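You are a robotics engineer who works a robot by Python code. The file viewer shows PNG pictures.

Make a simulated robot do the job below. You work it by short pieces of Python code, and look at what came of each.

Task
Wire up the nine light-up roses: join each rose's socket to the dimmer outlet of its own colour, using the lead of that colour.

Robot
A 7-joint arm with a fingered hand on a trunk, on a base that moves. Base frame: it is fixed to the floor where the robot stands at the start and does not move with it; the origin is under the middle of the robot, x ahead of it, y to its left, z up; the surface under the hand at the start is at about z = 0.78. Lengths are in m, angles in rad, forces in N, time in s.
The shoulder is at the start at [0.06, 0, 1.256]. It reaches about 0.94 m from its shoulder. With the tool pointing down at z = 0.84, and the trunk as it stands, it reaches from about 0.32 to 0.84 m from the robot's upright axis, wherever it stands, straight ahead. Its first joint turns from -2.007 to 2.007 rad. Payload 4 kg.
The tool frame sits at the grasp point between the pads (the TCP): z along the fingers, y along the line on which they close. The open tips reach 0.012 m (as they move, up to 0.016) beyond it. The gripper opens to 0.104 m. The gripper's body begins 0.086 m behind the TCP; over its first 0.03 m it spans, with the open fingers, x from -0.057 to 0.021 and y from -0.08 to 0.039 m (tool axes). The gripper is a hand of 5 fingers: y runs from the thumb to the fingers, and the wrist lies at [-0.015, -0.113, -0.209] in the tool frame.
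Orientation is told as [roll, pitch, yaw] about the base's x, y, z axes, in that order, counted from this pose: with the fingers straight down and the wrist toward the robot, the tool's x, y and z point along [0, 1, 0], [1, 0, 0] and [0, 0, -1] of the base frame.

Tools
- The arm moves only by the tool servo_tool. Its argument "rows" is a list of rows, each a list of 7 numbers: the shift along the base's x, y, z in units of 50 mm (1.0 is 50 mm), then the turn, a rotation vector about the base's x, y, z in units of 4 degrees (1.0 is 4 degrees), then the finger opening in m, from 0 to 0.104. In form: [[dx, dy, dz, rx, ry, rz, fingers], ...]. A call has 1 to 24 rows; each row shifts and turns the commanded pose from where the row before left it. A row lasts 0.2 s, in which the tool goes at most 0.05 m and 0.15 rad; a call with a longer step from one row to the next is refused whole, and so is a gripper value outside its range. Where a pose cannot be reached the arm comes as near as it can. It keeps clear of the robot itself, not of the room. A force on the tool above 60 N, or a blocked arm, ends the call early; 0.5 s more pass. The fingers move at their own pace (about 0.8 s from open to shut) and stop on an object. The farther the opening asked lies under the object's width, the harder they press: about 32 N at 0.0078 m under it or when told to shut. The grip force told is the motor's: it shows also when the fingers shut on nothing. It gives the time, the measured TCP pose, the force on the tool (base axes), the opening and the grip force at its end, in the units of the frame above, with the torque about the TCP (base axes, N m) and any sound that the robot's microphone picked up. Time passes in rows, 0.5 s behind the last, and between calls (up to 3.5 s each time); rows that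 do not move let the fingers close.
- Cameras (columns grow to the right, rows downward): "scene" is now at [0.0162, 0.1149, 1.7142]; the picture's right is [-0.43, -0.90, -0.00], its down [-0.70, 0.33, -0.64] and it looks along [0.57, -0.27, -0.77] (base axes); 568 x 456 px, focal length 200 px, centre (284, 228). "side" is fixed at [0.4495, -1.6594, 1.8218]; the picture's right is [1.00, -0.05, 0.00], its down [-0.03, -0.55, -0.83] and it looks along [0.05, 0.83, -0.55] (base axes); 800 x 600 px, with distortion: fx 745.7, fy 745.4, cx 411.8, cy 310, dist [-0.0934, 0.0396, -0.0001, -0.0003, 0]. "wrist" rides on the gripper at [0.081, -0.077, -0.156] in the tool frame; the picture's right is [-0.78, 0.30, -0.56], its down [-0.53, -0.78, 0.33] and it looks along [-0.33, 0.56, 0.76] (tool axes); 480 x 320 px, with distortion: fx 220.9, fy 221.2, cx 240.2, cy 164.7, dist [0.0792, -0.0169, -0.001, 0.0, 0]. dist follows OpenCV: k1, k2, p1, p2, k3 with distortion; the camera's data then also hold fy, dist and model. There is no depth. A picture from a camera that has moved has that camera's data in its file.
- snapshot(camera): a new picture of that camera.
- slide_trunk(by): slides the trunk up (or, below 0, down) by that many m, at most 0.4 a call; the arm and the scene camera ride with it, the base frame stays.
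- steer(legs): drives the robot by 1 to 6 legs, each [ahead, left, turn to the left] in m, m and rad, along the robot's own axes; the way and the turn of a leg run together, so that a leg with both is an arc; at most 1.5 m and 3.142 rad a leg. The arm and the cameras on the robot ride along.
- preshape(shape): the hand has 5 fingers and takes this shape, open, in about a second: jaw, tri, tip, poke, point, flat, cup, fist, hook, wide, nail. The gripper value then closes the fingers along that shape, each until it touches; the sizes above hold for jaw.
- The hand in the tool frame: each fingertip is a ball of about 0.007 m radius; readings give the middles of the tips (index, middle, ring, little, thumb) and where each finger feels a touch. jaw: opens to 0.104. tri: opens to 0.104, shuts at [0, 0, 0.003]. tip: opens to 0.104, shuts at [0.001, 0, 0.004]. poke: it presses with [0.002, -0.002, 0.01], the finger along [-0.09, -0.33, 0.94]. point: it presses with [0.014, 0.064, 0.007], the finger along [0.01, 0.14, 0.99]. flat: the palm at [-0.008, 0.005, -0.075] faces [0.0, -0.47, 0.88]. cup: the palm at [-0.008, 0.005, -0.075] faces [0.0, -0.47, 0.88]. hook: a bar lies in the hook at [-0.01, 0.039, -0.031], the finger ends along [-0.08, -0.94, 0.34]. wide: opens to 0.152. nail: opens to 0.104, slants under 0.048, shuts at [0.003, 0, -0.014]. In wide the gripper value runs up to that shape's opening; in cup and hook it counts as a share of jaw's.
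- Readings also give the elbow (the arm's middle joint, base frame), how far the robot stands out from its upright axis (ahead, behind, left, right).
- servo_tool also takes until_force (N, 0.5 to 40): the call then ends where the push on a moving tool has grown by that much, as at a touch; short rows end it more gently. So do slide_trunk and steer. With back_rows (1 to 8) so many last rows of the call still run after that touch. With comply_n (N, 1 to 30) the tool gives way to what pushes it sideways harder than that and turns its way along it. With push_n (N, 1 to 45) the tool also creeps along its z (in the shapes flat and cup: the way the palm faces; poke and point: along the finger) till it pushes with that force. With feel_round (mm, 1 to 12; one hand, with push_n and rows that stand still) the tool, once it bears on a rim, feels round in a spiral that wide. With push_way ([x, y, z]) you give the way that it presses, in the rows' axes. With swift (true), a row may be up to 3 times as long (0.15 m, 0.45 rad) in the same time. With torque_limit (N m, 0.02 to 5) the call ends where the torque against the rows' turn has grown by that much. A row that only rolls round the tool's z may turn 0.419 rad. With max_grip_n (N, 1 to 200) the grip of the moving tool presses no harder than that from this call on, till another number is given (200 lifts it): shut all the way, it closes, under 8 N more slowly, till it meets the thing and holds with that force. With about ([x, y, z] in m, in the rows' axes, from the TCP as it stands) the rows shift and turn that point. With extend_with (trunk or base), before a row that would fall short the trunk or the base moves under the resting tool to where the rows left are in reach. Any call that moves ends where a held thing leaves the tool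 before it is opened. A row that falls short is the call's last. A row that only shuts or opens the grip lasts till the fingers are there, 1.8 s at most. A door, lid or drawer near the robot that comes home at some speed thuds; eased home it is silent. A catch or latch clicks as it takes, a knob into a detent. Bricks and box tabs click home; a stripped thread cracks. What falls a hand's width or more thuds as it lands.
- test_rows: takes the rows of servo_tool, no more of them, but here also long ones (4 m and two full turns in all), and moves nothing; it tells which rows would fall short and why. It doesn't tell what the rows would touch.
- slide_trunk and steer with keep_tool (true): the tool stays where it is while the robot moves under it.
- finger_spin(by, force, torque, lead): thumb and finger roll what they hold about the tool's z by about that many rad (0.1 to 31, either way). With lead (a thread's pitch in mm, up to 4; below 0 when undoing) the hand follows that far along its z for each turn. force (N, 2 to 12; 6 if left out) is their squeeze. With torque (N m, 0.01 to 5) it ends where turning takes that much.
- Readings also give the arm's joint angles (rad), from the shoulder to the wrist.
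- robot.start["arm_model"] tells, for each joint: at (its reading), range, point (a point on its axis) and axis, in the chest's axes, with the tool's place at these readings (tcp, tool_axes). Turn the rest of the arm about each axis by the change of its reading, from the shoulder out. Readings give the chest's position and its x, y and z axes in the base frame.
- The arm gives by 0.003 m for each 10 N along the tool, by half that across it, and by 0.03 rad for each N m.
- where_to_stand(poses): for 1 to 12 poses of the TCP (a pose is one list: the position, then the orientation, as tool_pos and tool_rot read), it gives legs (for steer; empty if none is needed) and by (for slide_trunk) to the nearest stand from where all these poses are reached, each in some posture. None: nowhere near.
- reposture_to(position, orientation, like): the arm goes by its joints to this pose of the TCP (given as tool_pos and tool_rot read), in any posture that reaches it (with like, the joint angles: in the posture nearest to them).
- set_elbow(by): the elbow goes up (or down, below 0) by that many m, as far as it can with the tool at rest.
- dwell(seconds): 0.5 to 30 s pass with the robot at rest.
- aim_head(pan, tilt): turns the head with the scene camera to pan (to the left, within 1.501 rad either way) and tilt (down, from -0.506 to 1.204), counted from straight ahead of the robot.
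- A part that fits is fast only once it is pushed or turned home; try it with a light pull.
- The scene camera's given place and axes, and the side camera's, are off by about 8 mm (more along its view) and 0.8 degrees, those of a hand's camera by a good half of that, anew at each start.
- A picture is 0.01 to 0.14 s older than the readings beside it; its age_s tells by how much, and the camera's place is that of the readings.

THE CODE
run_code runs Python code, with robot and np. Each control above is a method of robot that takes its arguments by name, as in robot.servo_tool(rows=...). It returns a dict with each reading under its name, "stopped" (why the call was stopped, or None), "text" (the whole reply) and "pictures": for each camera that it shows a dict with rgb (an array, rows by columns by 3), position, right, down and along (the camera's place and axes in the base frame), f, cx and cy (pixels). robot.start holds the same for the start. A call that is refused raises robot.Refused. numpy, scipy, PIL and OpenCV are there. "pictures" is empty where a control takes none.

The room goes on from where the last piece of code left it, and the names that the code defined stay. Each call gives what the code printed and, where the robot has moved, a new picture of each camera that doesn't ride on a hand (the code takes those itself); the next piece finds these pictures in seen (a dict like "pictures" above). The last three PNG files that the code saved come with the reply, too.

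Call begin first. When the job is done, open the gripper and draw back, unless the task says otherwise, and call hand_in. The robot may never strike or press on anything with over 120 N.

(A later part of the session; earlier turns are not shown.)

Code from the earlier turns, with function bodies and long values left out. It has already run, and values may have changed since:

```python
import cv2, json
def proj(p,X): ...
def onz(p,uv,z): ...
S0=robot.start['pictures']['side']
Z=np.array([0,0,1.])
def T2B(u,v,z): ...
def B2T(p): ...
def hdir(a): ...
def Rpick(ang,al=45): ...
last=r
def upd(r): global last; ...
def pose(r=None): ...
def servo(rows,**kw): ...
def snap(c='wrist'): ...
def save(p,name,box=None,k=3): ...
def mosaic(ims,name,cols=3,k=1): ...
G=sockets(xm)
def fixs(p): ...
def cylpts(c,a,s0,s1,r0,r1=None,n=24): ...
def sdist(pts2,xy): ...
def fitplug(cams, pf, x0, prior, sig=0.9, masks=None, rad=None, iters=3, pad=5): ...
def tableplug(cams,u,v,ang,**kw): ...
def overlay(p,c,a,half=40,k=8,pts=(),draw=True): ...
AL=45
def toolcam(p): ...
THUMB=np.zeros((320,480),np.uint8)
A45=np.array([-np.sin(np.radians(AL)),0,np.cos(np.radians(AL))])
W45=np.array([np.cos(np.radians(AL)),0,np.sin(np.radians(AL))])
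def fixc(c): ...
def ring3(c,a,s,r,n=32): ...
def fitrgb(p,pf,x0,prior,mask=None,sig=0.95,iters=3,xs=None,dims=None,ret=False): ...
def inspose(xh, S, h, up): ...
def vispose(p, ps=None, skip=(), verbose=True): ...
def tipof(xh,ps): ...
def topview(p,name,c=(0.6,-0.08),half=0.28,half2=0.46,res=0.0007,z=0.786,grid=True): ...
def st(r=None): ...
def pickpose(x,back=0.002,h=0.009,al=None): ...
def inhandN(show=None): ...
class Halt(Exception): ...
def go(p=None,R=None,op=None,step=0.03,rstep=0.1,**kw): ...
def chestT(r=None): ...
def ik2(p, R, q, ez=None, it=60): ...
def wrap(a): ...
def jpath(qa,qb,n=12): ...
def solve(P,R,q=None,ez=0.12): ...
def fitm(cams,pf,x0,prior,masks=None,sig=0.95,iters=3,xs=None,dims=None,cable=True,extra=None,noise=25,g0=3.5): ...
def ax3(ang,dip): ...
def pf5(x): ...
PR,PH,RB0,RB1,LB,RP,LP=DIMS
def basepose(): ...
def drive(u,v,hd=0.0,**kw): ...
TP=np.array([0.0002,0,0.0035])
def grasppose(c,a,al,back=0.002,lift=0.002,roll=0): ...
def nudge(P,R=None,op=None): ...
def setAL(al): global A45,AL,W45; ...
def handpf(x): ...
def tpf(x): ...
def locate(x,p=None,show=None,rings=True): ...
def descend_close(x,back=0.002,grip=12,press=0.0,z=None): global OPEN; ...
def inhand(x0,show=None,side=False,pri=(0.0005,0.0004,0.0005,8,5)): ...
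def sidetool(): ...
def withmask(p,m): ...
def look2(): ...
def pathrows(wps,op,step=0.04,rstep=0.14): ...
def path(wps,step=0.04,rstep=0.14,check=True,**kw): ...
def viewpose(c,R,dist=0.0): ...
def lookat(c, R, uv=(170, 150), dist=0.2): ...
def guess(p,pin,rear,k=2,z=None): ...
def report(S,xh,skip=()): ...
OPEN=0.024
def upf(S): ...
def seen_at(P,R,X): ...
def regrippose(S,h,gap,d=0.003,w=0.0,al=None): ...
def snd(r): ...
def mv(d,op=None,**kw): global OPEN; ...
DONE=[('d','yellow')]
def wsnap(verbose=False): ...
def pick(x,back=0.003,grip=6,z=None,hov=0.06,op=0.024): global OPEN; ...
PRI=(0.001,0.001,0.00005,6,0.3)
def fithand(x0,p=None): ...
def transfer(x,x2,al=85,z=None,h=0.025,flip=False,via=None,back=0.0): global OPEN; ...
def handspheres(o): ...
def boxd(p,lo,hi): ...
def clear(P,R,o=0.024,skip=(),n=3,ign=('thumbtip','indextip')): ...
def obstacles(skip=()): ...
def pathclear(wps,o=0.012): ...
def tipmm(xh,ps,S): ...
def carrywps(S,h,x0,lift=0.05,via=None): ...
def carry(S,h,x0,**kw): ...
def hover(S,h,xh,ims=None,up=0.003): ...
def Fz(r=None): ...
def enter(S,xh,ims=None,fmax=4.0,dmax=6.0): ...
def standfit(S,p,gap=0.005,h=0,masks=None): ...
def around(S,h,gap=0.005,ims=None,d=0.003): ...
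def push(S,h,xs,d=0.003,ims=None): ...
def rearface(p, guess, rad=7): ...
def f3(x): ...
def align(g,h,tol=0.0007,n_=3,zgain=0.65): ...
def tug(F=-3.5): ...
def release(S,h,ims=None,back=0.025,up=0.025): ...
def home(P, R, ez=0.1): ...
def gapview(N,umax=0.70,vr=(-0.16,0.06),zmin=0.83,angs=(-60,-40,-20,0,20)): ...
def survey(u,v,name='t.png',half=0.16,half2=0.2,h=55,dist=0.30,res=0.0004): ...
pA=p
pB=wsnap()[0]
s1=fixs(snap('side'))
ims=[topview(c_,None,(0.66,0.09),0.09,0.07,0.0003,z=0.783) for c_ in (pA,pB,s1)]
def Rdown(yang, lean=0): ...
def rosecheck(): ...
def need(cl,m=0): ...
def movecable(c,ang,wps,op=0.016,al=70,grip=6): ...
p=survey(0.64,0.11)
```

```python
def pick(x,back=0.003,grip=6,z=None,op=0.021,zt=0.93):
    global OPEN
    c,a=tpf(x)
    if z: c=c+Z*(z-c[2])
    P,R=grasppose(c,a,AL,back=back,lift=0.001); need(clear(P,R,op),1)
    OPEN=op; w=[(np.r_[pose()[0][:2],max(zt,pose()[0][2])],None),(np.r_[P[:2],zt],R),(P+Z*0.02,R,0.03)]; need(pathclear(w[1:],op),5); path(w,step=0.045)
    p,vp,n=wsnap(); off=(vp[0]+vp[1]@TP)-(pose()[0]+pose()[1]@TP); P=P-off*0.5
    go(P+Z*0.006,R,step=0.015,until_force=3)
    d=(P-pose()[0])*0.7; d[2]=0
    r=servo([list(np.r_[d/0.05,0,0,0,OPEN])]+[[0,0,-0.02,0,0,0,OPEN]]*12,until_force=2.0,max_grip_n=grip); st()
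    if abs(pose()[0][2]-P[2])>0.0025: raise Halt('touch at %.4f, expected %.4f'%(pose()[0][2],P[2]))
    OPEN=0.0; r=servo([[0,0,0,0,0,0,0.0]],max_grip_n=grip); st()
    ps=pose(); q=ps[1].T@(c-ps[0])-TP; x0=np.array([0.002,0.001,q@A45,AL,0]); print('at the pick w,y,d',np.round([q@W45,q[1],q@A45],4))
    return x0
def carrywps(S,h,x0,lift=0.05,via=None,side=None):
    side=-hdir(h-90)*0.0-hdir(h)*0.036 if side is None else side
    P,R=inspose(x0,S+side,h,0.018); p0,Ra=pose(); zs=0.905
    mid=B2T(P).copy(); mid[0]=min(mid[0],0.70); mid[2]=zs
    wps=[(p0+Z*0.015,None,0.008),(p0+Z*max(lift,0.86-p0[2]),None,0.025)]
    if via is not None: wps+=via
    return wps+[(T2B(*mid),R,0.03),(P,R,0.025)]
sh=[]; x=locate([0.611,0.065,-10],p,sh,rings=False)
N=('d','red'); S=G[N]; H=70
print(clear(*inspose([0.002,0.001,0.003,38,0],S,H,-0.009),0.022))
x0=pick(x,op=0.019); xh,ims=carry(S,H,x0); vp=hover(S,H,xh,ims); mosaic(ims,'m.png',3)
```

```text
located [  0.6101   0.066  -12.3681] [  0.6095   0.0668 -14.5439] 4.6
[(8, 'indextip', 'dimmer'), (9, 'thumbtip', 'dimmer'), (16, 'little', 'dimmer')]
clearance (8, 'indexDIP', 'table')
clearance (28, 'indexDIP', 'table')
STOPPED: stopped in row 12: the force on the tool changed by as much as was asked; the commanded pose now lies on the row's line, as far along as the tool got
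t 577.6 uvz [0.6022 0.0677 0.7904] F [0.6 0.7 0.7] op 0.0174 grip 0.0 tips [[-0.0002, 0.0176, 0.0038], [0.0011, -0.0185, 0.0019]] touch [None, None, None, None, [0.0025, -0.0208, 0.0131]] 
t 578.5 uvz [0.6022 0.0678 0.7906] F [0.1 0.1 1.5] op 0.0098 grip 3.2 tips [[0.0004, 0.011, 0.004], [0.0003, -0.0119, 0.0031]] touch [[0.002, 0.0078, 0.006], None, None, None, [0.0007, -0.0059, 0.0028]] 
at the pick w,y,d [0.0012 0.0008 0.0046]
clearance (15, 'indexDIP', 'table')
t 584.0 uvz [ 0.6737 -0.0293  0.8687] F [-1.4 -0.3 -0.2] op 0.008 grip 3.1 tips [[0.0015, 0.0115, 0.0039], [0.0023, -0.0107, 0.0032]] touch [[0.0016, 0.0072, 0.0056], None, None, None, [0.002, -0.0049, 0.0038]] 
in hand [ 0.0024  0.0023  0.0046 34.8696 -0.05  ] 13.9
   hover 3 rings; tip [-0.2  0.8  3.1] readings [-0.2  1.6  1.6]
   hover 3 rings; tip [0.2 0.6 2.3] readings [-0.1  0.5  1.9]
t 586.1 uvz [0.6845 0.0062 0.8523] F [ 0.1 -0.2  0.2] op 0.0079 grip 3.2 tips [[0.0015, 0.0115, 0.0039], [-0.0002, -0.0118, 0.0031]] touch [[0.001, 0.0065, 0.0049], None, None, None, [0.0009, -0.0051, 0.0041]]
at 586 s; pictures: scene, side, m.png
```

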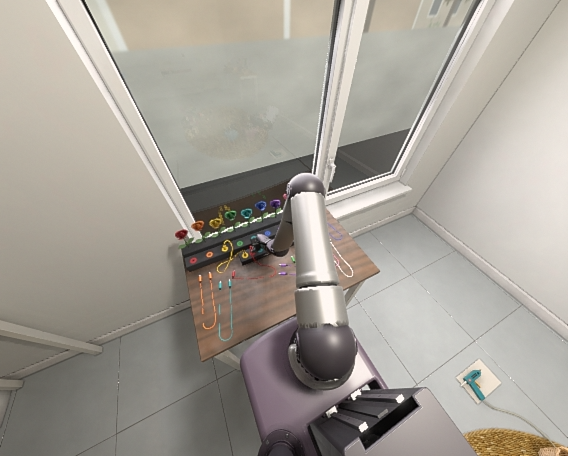

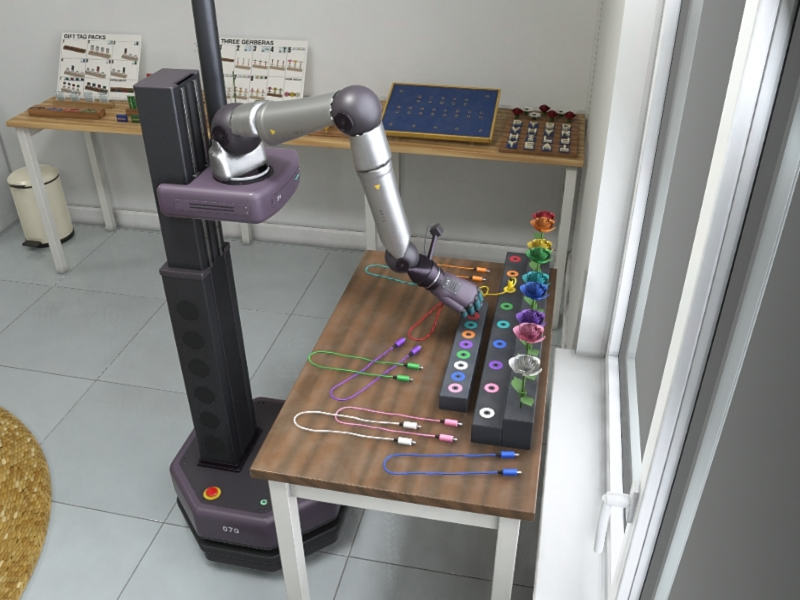

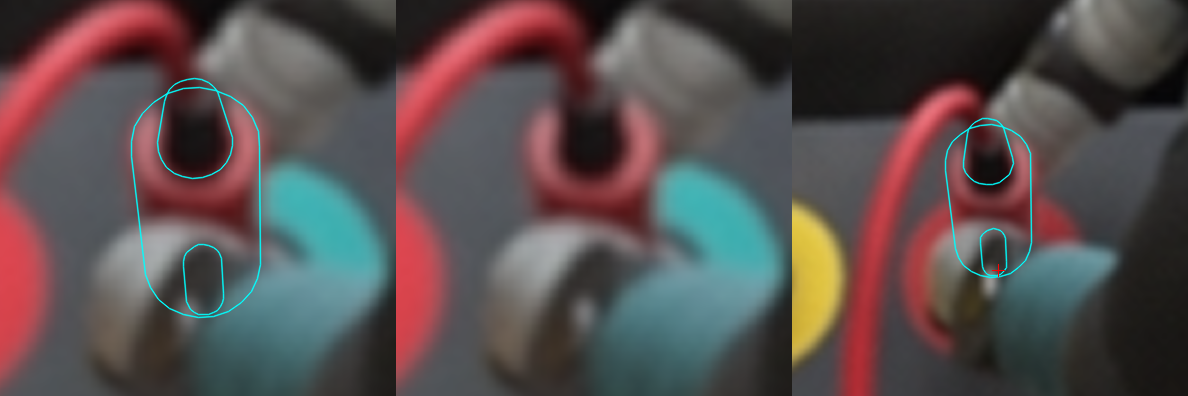

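```python
STILL=[0,0,0,0,0,0,0.0]
def enter(S,xh,ims=None):
    def rep(tag):
        p,vp,n=wsnap(); t=tipmm(xh,vp,S); print('   %-6s tip'%tag,t,'F',np.round(B2T(np.array(last.get('mean force',last['wrist_force']))),1),'grip',last['finger_force'],snd(last))
        if not last.get('touch'): raise Halt('lost')
        return p,vp,t
    upd(robot.servo_tool(rows=[[0,0,-0.02,0,0,0,0.0]]*9,until_force=2.0)); rep('touch')
    servo([STILL]*5,push_n=4,push_way=[0,0,-1]); rep('4N')
    servo([STILL]*6,push_n=6.5,push_way=[0,0,-1],max_grip_n=8); p,vp,t=rep('6.5N')
    if ims is not None: ims.append(overlay(toolcam(p),*handpf(xh),28,7,pts=[vp[1].T@(S-vp[0])]))
    fs=[]; z0=pose()[0][2]
    for i in range(8):
        servo([[0,0,0.04 if Fz()>2.5 else 0.025,0,0,0,0.0]]+[STILL]*2); fs.append((round(float(1000*(pose()[0][2]-z0)),1),Fz()))
        if Fz()<-1.3 or fs[-1][0]>4.5: break
    print('   pull',fs); ok=Fz()<-1.3
    if ok:
        servo([[0,0,-0.05,0,0,0,0.0]]+[STILL]*6,push_n=6.5,push_way=[0,0,-1]); p,vp,t=rep('again')
    return ok
def lean(S,h,p,gap=0.006,x0=(0,0)):
    def f(x):
        a=-Z-hdir(h)*x[1]-hdir(h-90)*x[2]; a/=np.linalg.norm(a); return S-a*(PH+x[0]),a
    xs,e=fitm([p],f,[gap,x0[0],x0[1]],[0.00005,0.06,0.06],cable=False); print('   lean w,y deg',np.degrees(xs[1:]).round(1),e); return xs,f
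def recentre(S,h,ims=None,gap=0.0055,d=0.003):
    if Fz()>2: mv(Z*Fz()*0.0005)
    mv([0,0,0],op=0.02)
    p,vp,n=wsnap(); xs,f=lean(S,h,p,gap); c,a=f(xs)
    if ims is not None: ims.append(overlay(p,c,a,28,7))
    if abs(xs[1])>0.15 or abs(xs[2])>0.2: raise Halt('leans')
    g=c-a*d; g=g-hdir(h-90)*((g-S)@hdir(h-90))*0.6
    p,vp=align(g,h)
    if ims is not None: ims.append(overlay(p,c,a,28,7,pts=[vp[0]+vp[1]@TP]))
    return xs
ims=[]; ok=enter(S,xh,ims)
if ok: xs=recentre(S,H,ims)
mosaic(ims,'m.png',3)
```

```text
touch  tip [ 0.6  0.1 -2.6] F [-0.2 -0.4 -0.5] grip 3.0 []
   4N     tip [ 0.4 -0.4 -4.7] F [-0.1 -0.2  1.9] grip 6.0 []
   6.5N   tip [ 0.9 -0.3 -6.9] F [ 0.2 -0.8  3.9] grip 7.9 []
   pull [(0.0, 1.93), (0.3, 0.98), (2.0, -1.3), (4.9, -0.16)]
at 595 s; pictures: scene, side, m.png
```

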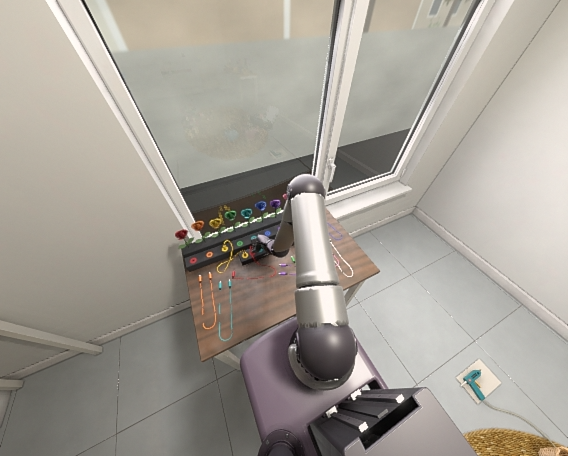

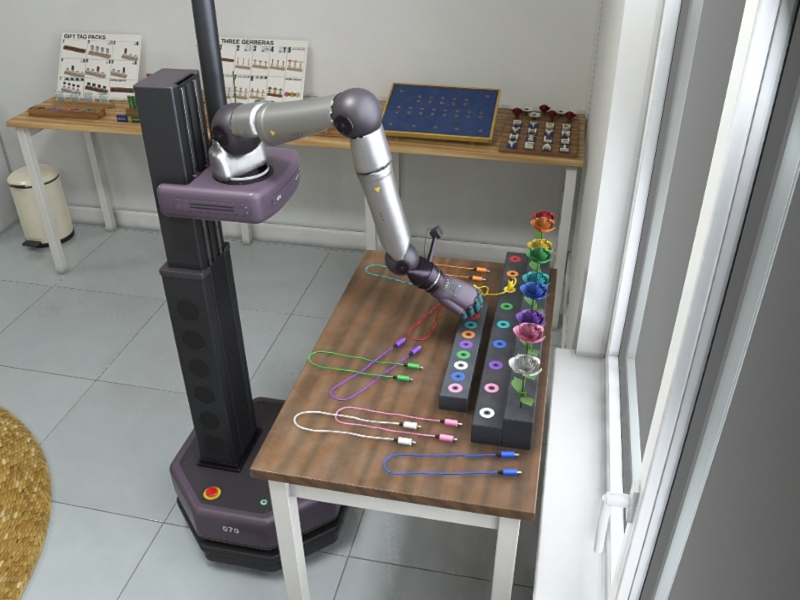

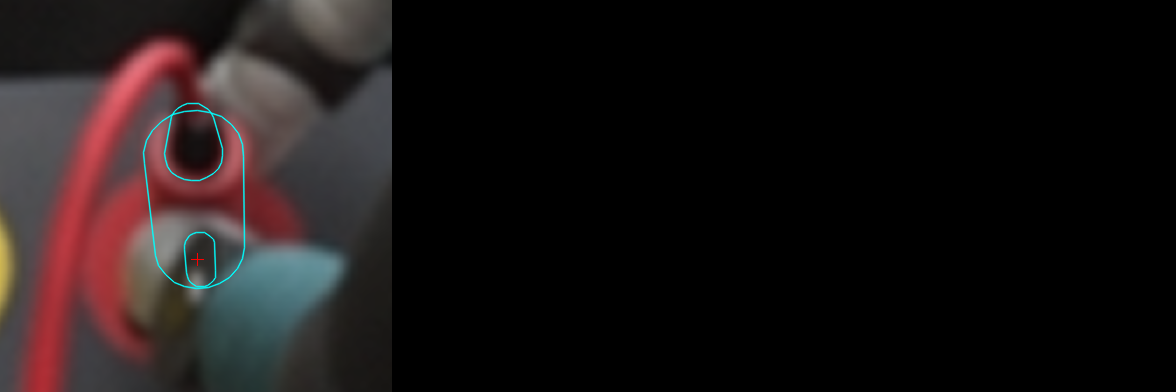

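```python
def enter(S,xh,ims=None):
    def rep(tag):
        p,vp,n=wsnap(); t=tipmm(xh,vp,S); print('   %-6s tip'%tag,t,'F',np.round(B2T(np.array(last.get('mean force',last['wrist_force']))),1),'grip',last['finger_force'],snd(last))
        if not last.get('touch'): raise Halt('lost')
        return p,vp,t
    upd(robot.servo_tool(rows=[[0,0,-0.02,0,0,0,0.0]]*9,until_force=2.0)); p,vp,t0=rep('touch')
    servo([STILL]*5,push_n=4,push_way=[0,0,-1]); rep('4N')
    servo([STILL]*8,push_n=6.5,push_way=[0,0,-1],max_grip_n=8); p,vp,t=rep('6.5N')
    if ims is not None: ims.append(overlay(toolcam(p),*handpf(xh),28,7,pts=[vp[1].T@(S-vp[0])]))
    return t0,t
ims=[]; t0,t=enter(S,xh,ims)
if t[2]<-6:
    xs=recentre(S,H,ims); heard=push(S,H,[0,xs[1]],ims=ims)
    if heard: release(S,H,ims); DONE.append(N)
mosaic(ims,'m.png',3)
```

```text
touch  tip [ 0.7 -0.2 -4.8] F [-0.1 -0.4 -0.3] grip 7.9 []
   4N     tip [ 0.8 -0.7 -5.6] F [ 0.2 -0.4  2.5] grip 8.1 []
   6.5N   tip [ 1.4 -0.6 -7.4] F [-0.3 -0.3  4.8] grip 8.1 []
   lean w,y deg [ 0.3 -3.2] 13.7
   pinch off by w,y,z [2.8 1.8 2.1]
   pinch off by w,y,z [1.4 0.7 0.8]
   pinch off by w,y,z [ 0.2 -0.1  0.6]
t 605.2 uvz [0.6878 0.0069 0.8429] F [-0.3  0.2  0. ] op 0.0044 grip 19.6 tips [[0.0012, 0.0092, 0.0047], [0.0002, -0.0118, 0.0028]] touch [[0.0011, 0.0054, 0.004], None, None, None, [0.0, -0.0075, 0.0029]] 
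push (mm over seated, N): [(np.float64(5.3), 1.8), (np.float64(4.3), 6.4), (np.float64(2.3), 6.2), (np.float64(1.7), 8.6), (np.float64(-0.9), 7.9), (np.float64(-0.9), 7.1, 'snap'), (np.float64(-2.4), 9.4), (np.float64(-2.6), 10.5), (np.float64(-3.9), 15.3)] ['heard: snap']
t 610.8 uvz [0.6883 0.0058 0.836 ] F [-2.   0.3 15.3] op 0.0049 grip 20.6 tips [[0.0021, 0.0088, 0.0036], [0.002, -0.0124, 0.0038]] touch [[0.0022, 0.0048, 0.0043], None, None, None, [0.0014, -0.0072, 0.0034]]
at 615 s; pictures: scene, side, m.png
```

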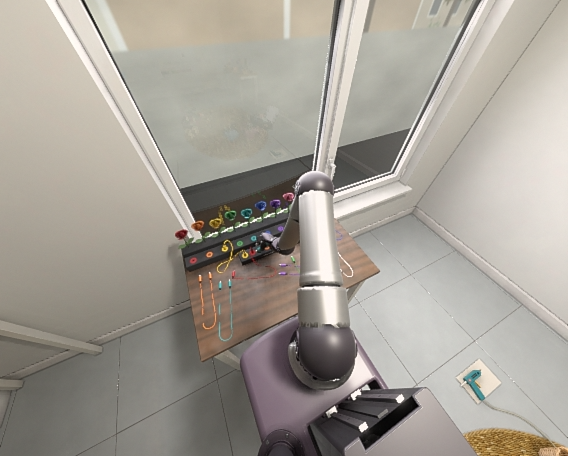

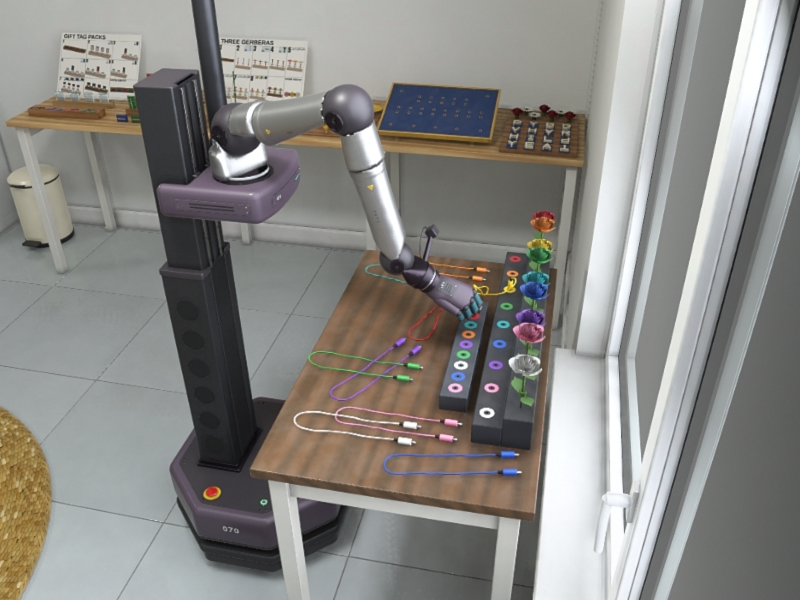

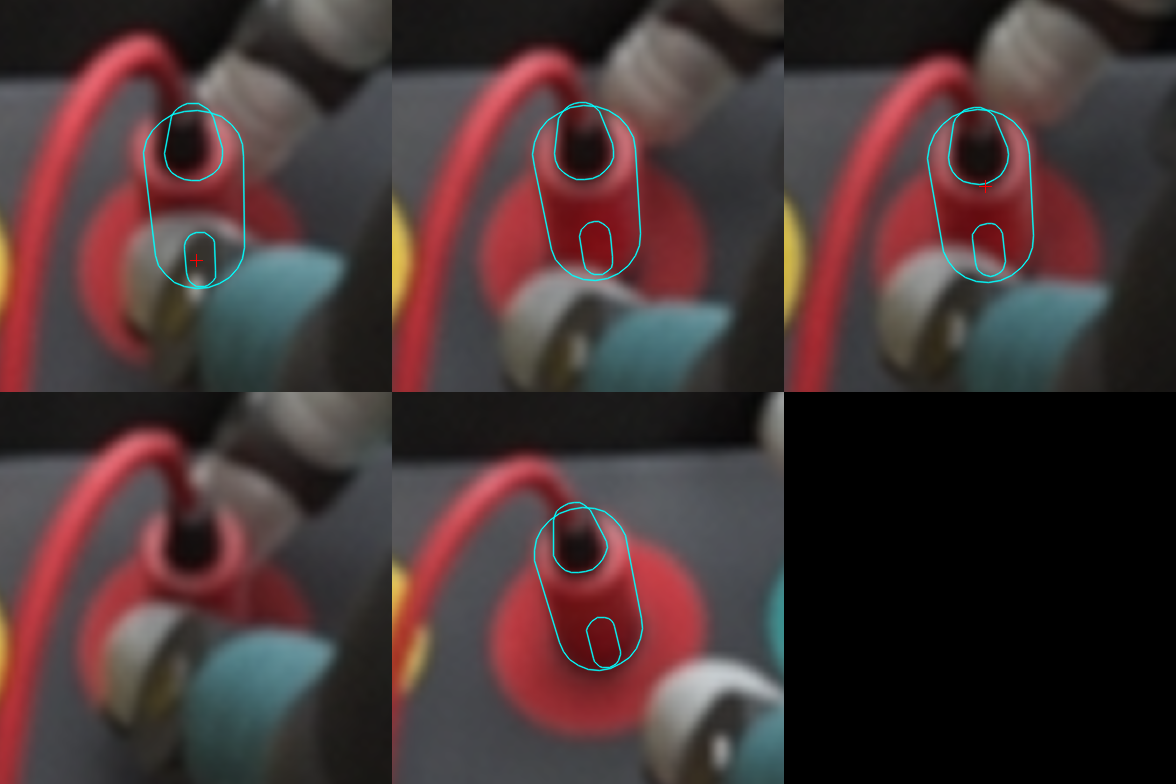

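```python
p=survey(0.61,0.10,half=0.14,half2=0.2,res=0.00045); print(last['joint angles'])
```

```text
pose error [0.0041 0.    ]
[-0.218, 0.799, -0.04, 2.4, 0.417, -0.733, 0.499]
at 618 s; pictures: scene, side, t.png
```

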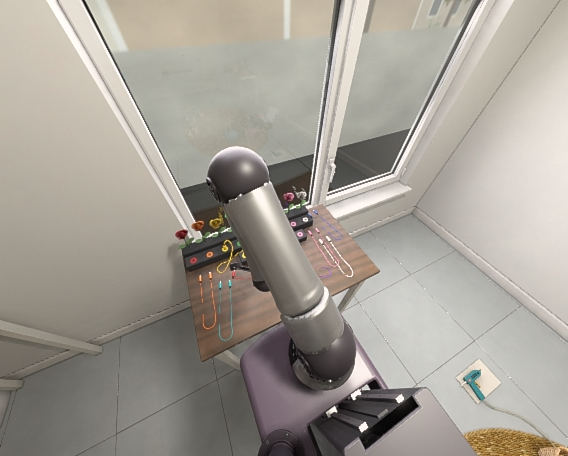

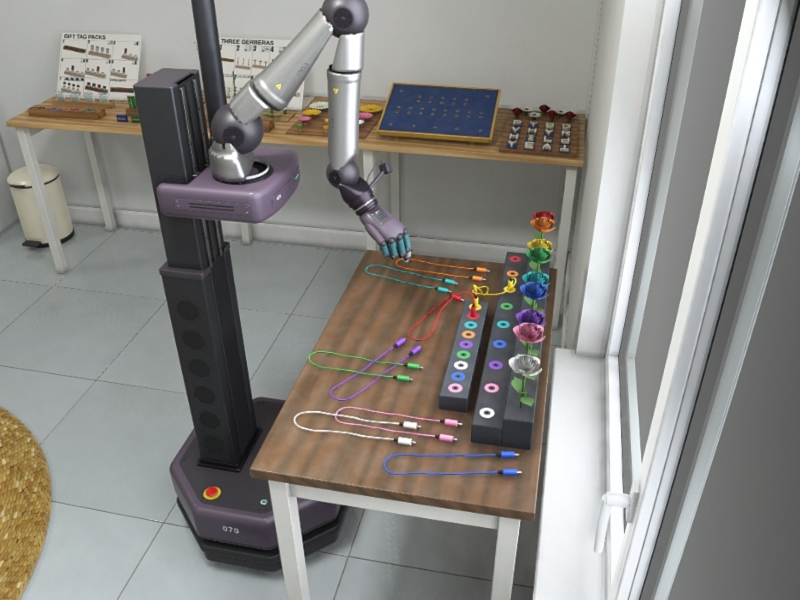

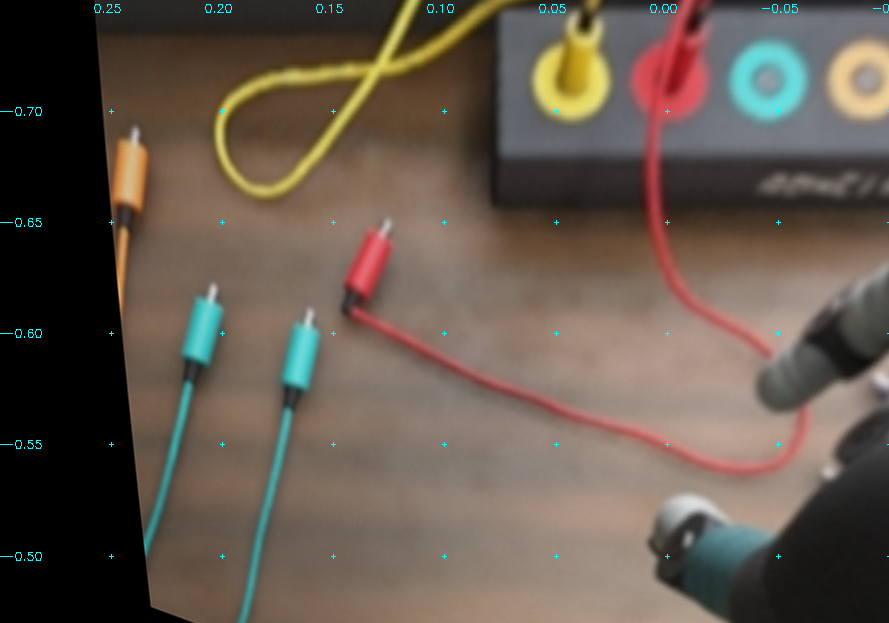

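```python
x=locate([0.631,0.134,-25],p,rings=False)
N=('r','red'); S=G[N]; H=40
print(clear(*inspose([0.002,0.001,0.003,38,0],S,H,-0.009),0.022))
x0=pick(x); xh,ims=carry(S,H,x0); vp=hover(S,H,xh,ims); mosaic(ims,'m.png',3); print(last['joint angles'])
```

```text
located [  0.631    0.1344 -24.2795] [  0.6298   0.135  -25.2595] 5.2
[(8, 'indextip', 'rosefront'), (9, 'thumbtip', 'rosefront'), (18, 'indexDIP', 'roseback')]
clearance (8, 'indexDIP', 'table')
clearance (28, 'indexDIP', 'table')
pose error [0.0031 0.0058]
STOPPED: stopped in row 10: the force on the tool changed by as much as was asked; the commanded pose now lies on the row's line, as far along as the tool got
t 626.5 uvz [0.6244 0.1391 0.7896] F [-0.4 -0.2  0.8] op 0.0215 grip 0.1 tips [[0.0006, 0.0171, 0.0047], [0.0003, -0.0175, 0.003]] touch None 
t 627.4 uvz [0.6242 0.1391 0.7899] F [0.4 0.1 1.3] op 0.0082 grip 4.8 tips [[0.0005, 0.011, 0.0037], [-0.0005, -0.0127, 0.003]] touch [[0.0022, 0.0084, 0.0062], None, None, None, [0.0015, -0.0063, 0.0045]] 
at the pick w,y,d [ 0.0005 -0.0013  0.004 ]
clearance (15, 'indexDIP', 'table')
t 632.9 uvz [0.7321 0.2664 0.8761] F [-1.   0.  -0.1] op 0.0099 grip 3.4 tips [[0.0005, 0.011, 0.0037], [-0.0005, -0.0127, 0.003]] touch [[0.0016, 0.0061, 0.0039], None, None, None, [0.0006, -0.0064, 0.0039]] 
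in hand [ 0.0015  0.0003  0.004  35.7287  0.0217] 14.3
   hover 1 rings; tip [0.1 1.1 2.5] readings [-0.3  1.1  1.4]
   hover 1 rings; tip [-0.   0.9  2.7] readings [-0.5  1.1  3.1]
   hover 1 rings; tip [0.5 0.5 3.7] readings [0.3 0.4 2.8]
t 635.1 uvz [0.7614 0.2904 0.8624] F [ 0.3 -0.7 -0.7] op 0.0099 grip 2.6 tips [[0.0005, 0.011, 0.0037], [-0.0005, -0.0127, 0.003]] touch [[0.0007, 0.0064, 0.0047], None, None, None, [0.001, -0.0058, 0.0042]] 
[-0.426, 1.379, 0.239, 1.218, 1.211, -0.728, 0.058]
at 635 s; pictures: scene, side, m.png
```

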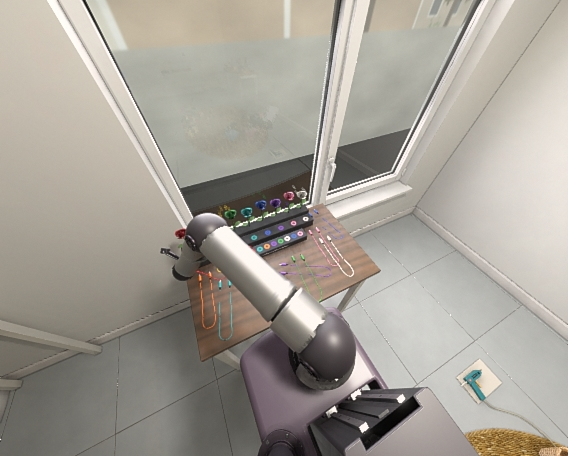

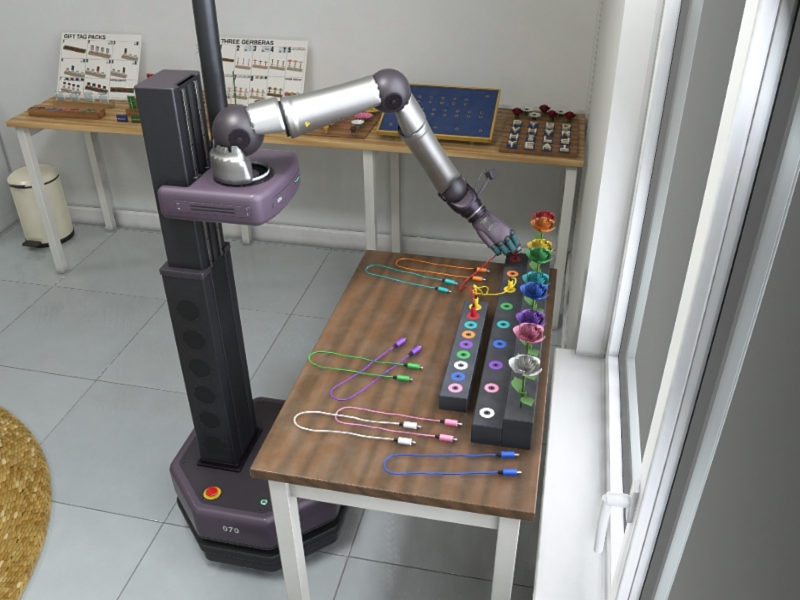

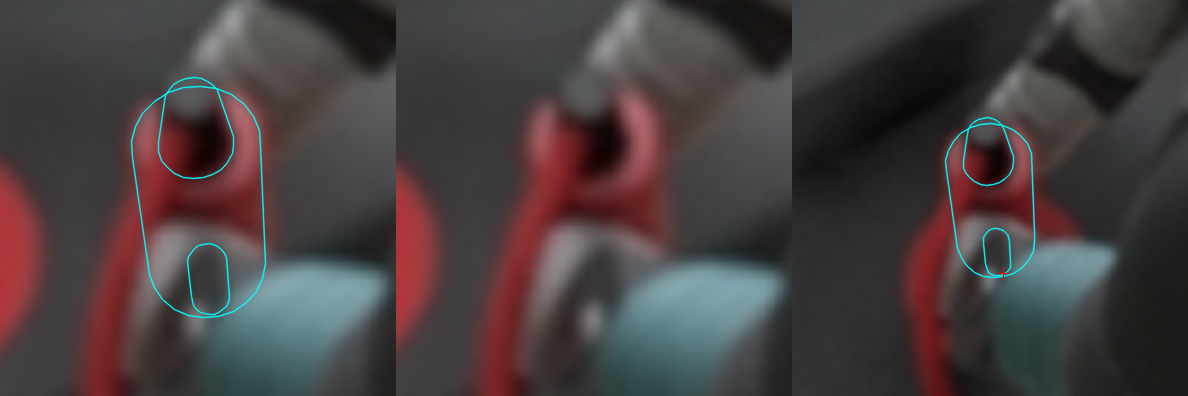

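```python
ims=[]; t0,t=enter(S,xh,ims)
if t[2]<-5 and t0[2]-t[2]>3: xs=recentre(S,H,ims)
mosaic(ims,'m.png',3)
```

```text
touch  tip [ 1.2 -0.7 -3.4] F [ 0.6 -0.5  1.4] grip 3.3 []
   4N     tip [ 1.  -0.4 -5.7] F [-0.1 -0.2  2. ] grip 5.7 []
   6.5N   tip [ 1.  -0.6 -7.4] F [ 0.1 -0.4  4.6] grip 7.7 []
   lean w,y deg [-2.   7.6] 15.8
   pinch off by w,y,z [0.3 0.7 2.9]
   pinch off by w,y,z [-0.1  0.9  0.7]
at 644 s; pictures: scene, side, m.png
```

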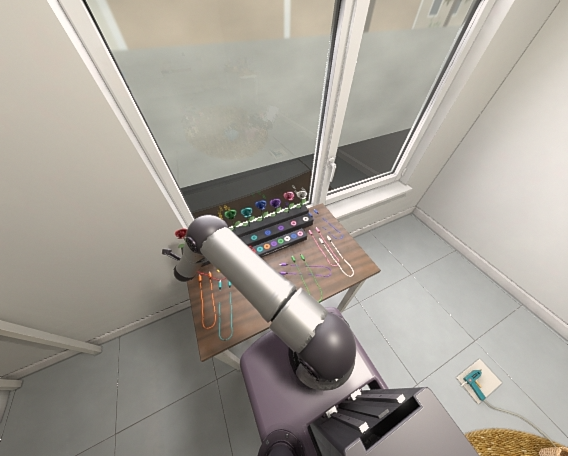

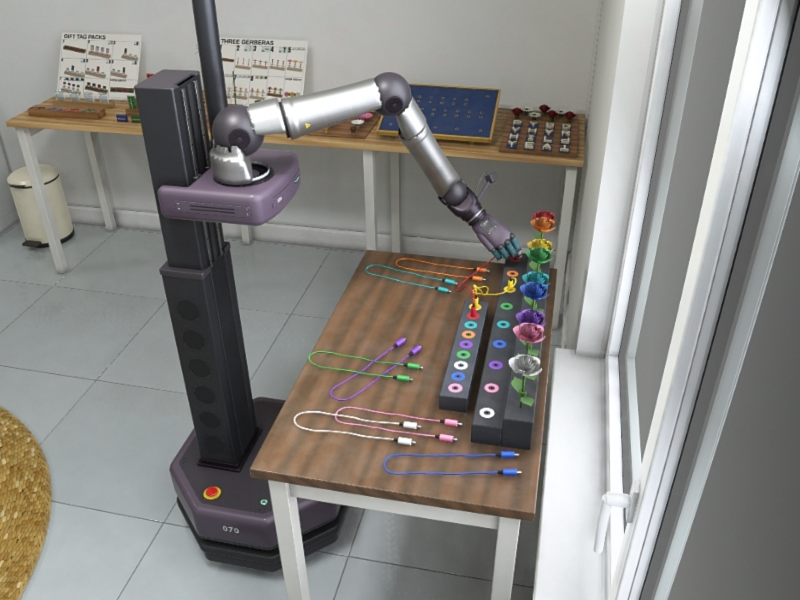

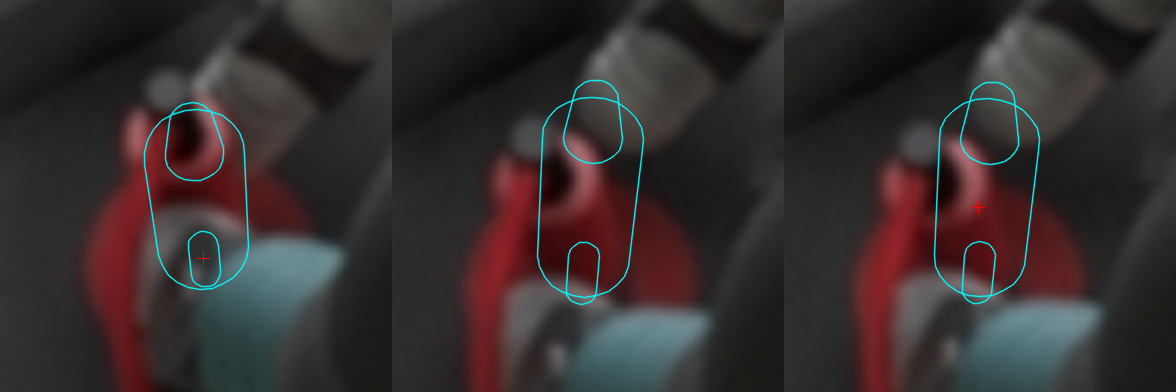

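```python
REF={}
def fithand(x0,p=None):
    p=toolcam(p or snap()); xh,e=fitm([p],handpf,x0,PRI,[THUMB]); print('in hand',xh,e)
    c,a=handpf(xh); REF['im']=p['rgb'].astype(np.float32); REF['uv']=proj(p,c-a*PH)[0]
    return xh,p
def track(p,guess,rad=12,k=4):
    def patch(im,uv,r): 
        M=np.array([[k,0,(r-uv[0])*k],[0,k,(r-uv[1])*k]],float); return cv2.warpAffine(im,M,(2*r*k+1,2*r*k+1),flags=cv2.INTER_CUBIC)
    T=patch(REF['im'],REF['uv'],8); I=patch(p['rgb'].astype(np.float32),guess,8+rad)
    yy,xx=np.mgrid[-8*k:8*k+1,-8*k:8*k+1]; m=(np.hypot(xx,yy)<7.6*k).astype(np.float32)
    sc=np.nan_to_num(cv2.matchTemplate(I,T,cv2.TM_CCOEFF_NORMED,mask=np.dstack([m]*3))); j,i=np.unravel_index(np.argmax(sc),sc.shape)
    return guess+np.array([i,j])/k-rad,float(sc[j,i])
def lean(S,h,p,gap=0.0055,uv=None):
    if uv is None: uv,sc=track(p,proj(p,S+Z*(gap+2*PH))[0])
    else: sc=1
    X=onz(p,uv,S[2]+gap+2*PH); d=(X-S)/(gap+2*PH); xs=np.array([gap,d@hdir(h),d@hdir(h-90)])
    def f(x):
        a=-Z-hdir(h)*x[1]-hdir(h-90)*x[2]; a/=np.linalg.norm(a); return S-a*(PH+x[0]),a
    print('   lean w,y deg',np.degrees(xs[1:]).round(1),'match %.2f'%sc); return xs,f,sc
def recentre(S,h,ims=None,gap=0.0055,d=0.003,uv=None):
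    if Fz()>2: mv(Z*Fz()*0.0005)
    mv([0,0,0],op=0.02)
    p,vp,n=wsnap(); xs,f,sc=lean(S,h,p,gap,uv); c,a=f(xs)
    if ims is not None: ims.append(overlay(p,c,a,28,7))
    if abs(xs[1])>0.22 or abs(xs[2])>0.22 or sc<0.6: raise Halt('leans, or no match')
    g=c-a*d; g=g-hdir(h-90)*((g-S)@hdir(h-90))*0.5
    p,vp=align(g,h)
    if ims is not None: ims.append(overlay(p,c,a,28,7,pts=[vp[0]+vp[1]@TP]))
    return xs
def push(S,h,xs,d=0.003,ims=None):
    zmin=S[2]+PH+d+(-(pose()[1]@TP)[2])-0.0065
    mv([0,0,0],op=0.0,max_grip_n=7)
    if abs(xs[1])>0.04:
        p,vp,n=wsnap(); e=S-(vp[0]+vp[1]@TP); e[2]=0; mv(e*0.85)
    mv([0,0,0],max_grip_n=20); st(); heard=[]; fs=[]
    for i in range(14):
        r=servo([[0,0,-(0.002 if Fz()<7 else 0.0013)/0.05,0,0,0,0.0]]+[STILL]); heard+=snd(r); fs.append('%.1f/%.1f%s'%(1000*(pose()[0][2]-zmin-0.0065),Fz(),' SNAP' if snd(r) else ''))
        if r['stopped'] or Fz()>19 or pose()[0][2]<zmin or (heard and Fz()>13): break
    print('push (mm over seated/N):',', '.join(fs),heard); st()
    if ims is not None: ims.append(overlay(toolcam(snap()),*handpf([0.001,0.001,0.003,35,0]),28,7,draw=False))
    return heard
p,vp,n=wsnap(); c_,a_=lean(S,H,p,uv=np.array([0.,0.])+proj(p,S+Z*0.032)[0])[1]([0.0055,np.radians(-2),np.radians(7.6)]); m=proj(p,c_)[0]
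uv=np.array([int(m[0])-28+152/7,int(m[1])-28+184/7])
ims=[]; xs=recentre(S,H,ims,uv=uv); mosaic(ims,'m.png',3)
```

```text
lean w,y deg [0.  0.1] match 1.00
   lean w,y deg [ 5.6 -5.8] match 1.00
   pinch off by w,y,z [ 2.7 -1.3  0.5]
   pinch off by w,y,z [ 1.1 -1.4  1.1]
   pinch off by w,y,z [ 0.6 -0.3 -0.2]
at 645 s; pictures: scene, side, m.png
```

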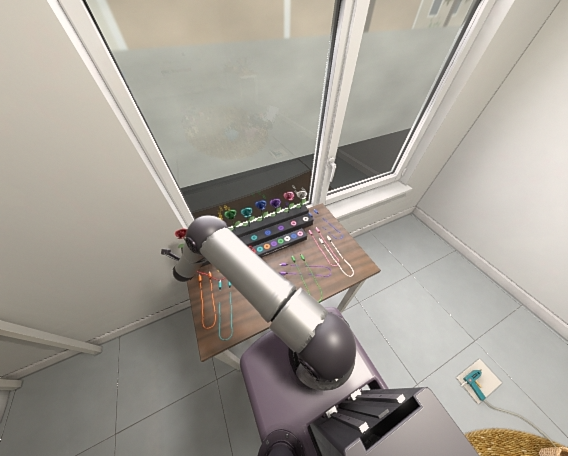

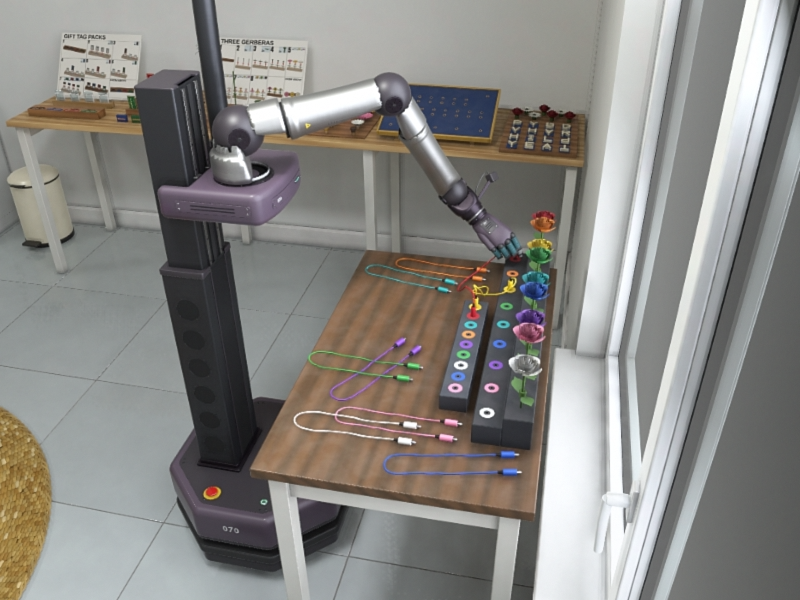

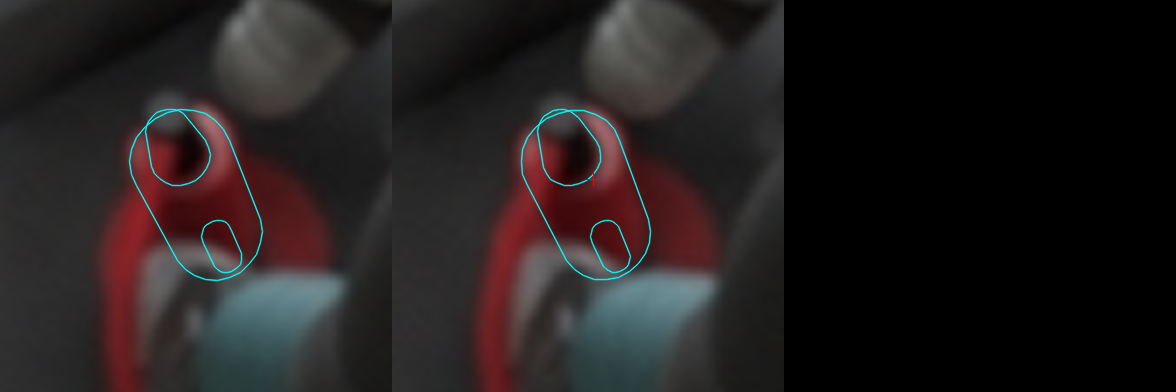

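```python
ims=[]; heard=push(S,H,xs,ims=ims)
if heard: release(S,H,ims); DONE.append(N); p=survey(0.63,0.20,half=0.14,half2=0.17,res=0.00045,h=80)
mosaic(ims,'m.png',3)
```

```text
t 648.7 uvz [0.7624 0.2906 0.855 ] F [-1.1  1.1  0.2] op 0.0063 grip 9.3 tips [[0.0014, 0.0099, 0.0037], [-0.0008, -0.0105, 0.0025]] touch [[0.0022, 0.0058, 0.0042], None, None, None, [0.0012, -0.0051, 0.005]] 
push (mm over seated/N): 5.5/2.3, 3.9/5.3, 3.6/8.8, 2.6/10.6, 2.6/11.0, 2.4/12.8, 2.1/13.3, 2.2/16.9, 1.7/18.9, 1.2/20.1 []
t 653.9 uvz [0.7626 0.2907 0.8508] F [-5.5  0.4 20.1] op 0.0064 grip 20.0 tips [[0.003, 0.0099, 0.0041], [0.002, -0.0096, 0.0039]] touch [[0.004, 0.006, 0.0043], None, None, None, [0.0027, -0.0061, 0.0039]]
at 654 s; pictures: scene, side, m.png
```

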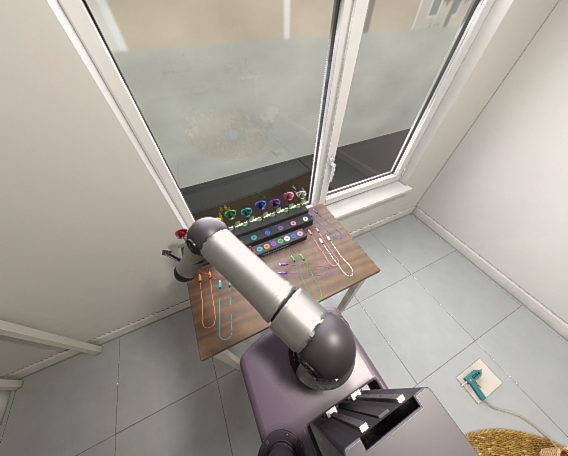

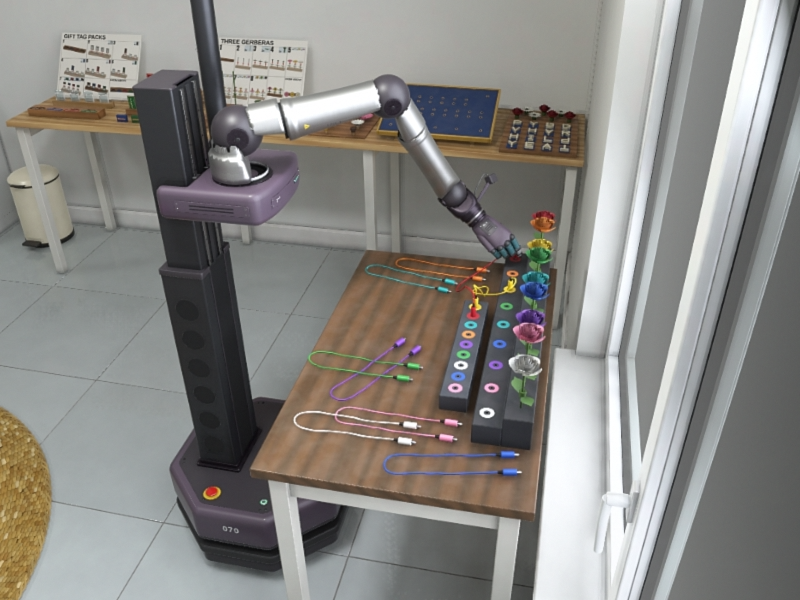

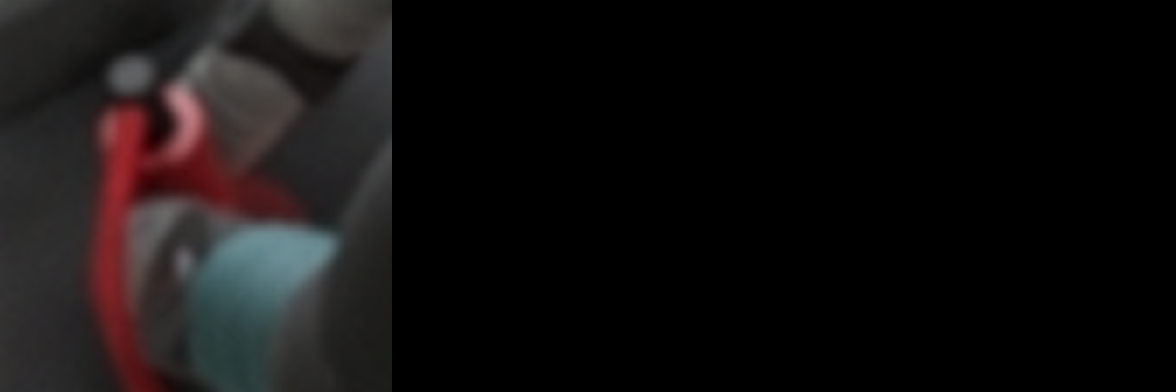

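```python
for i in range(6):
    servo([[0,0,0.06,0,0,0,0.0]]+[STILL])
    if Fz()<2.5: break
st(); mv([0,0,0],op=0.02); st()
p,vp,n=wsnap(); m=proj(p,S+Z*0.02)[0]
mosaic([overlay(p,S+Z*0.02,-Z,28,10,pts=[vp[0]+vp[1]@TP]),overlay(p,S+Z*0.02,-Z,28,10,draw=False)],'m.png',2); print(m)
```

```text
t 656.5 uvz [0.7616 0.2895 0.8516] F [-2.2 -0.  -0.7] op 0.0059 grip 19.7 tips [[0.0027, 0.0083, 0.0035], [-0.0009, -0.0101, 0.0034]] touch [[0.0026, 0.0055, 0.0038], None, None, None, [0.0008, -0.0064, 0.0041]] 
t 658.0 uvz [0.7616 0.2893 0.8545] F [-0.5  0.2 -1.3] op 0.0194 grip 0.0 tips [[-0.0009, 0.0167, 0.0042], [0.0, -0.0173, 0.0031]] touch None 
[230.1253 205.0855]
at 658 s; pictures: scene, side, m.png
```

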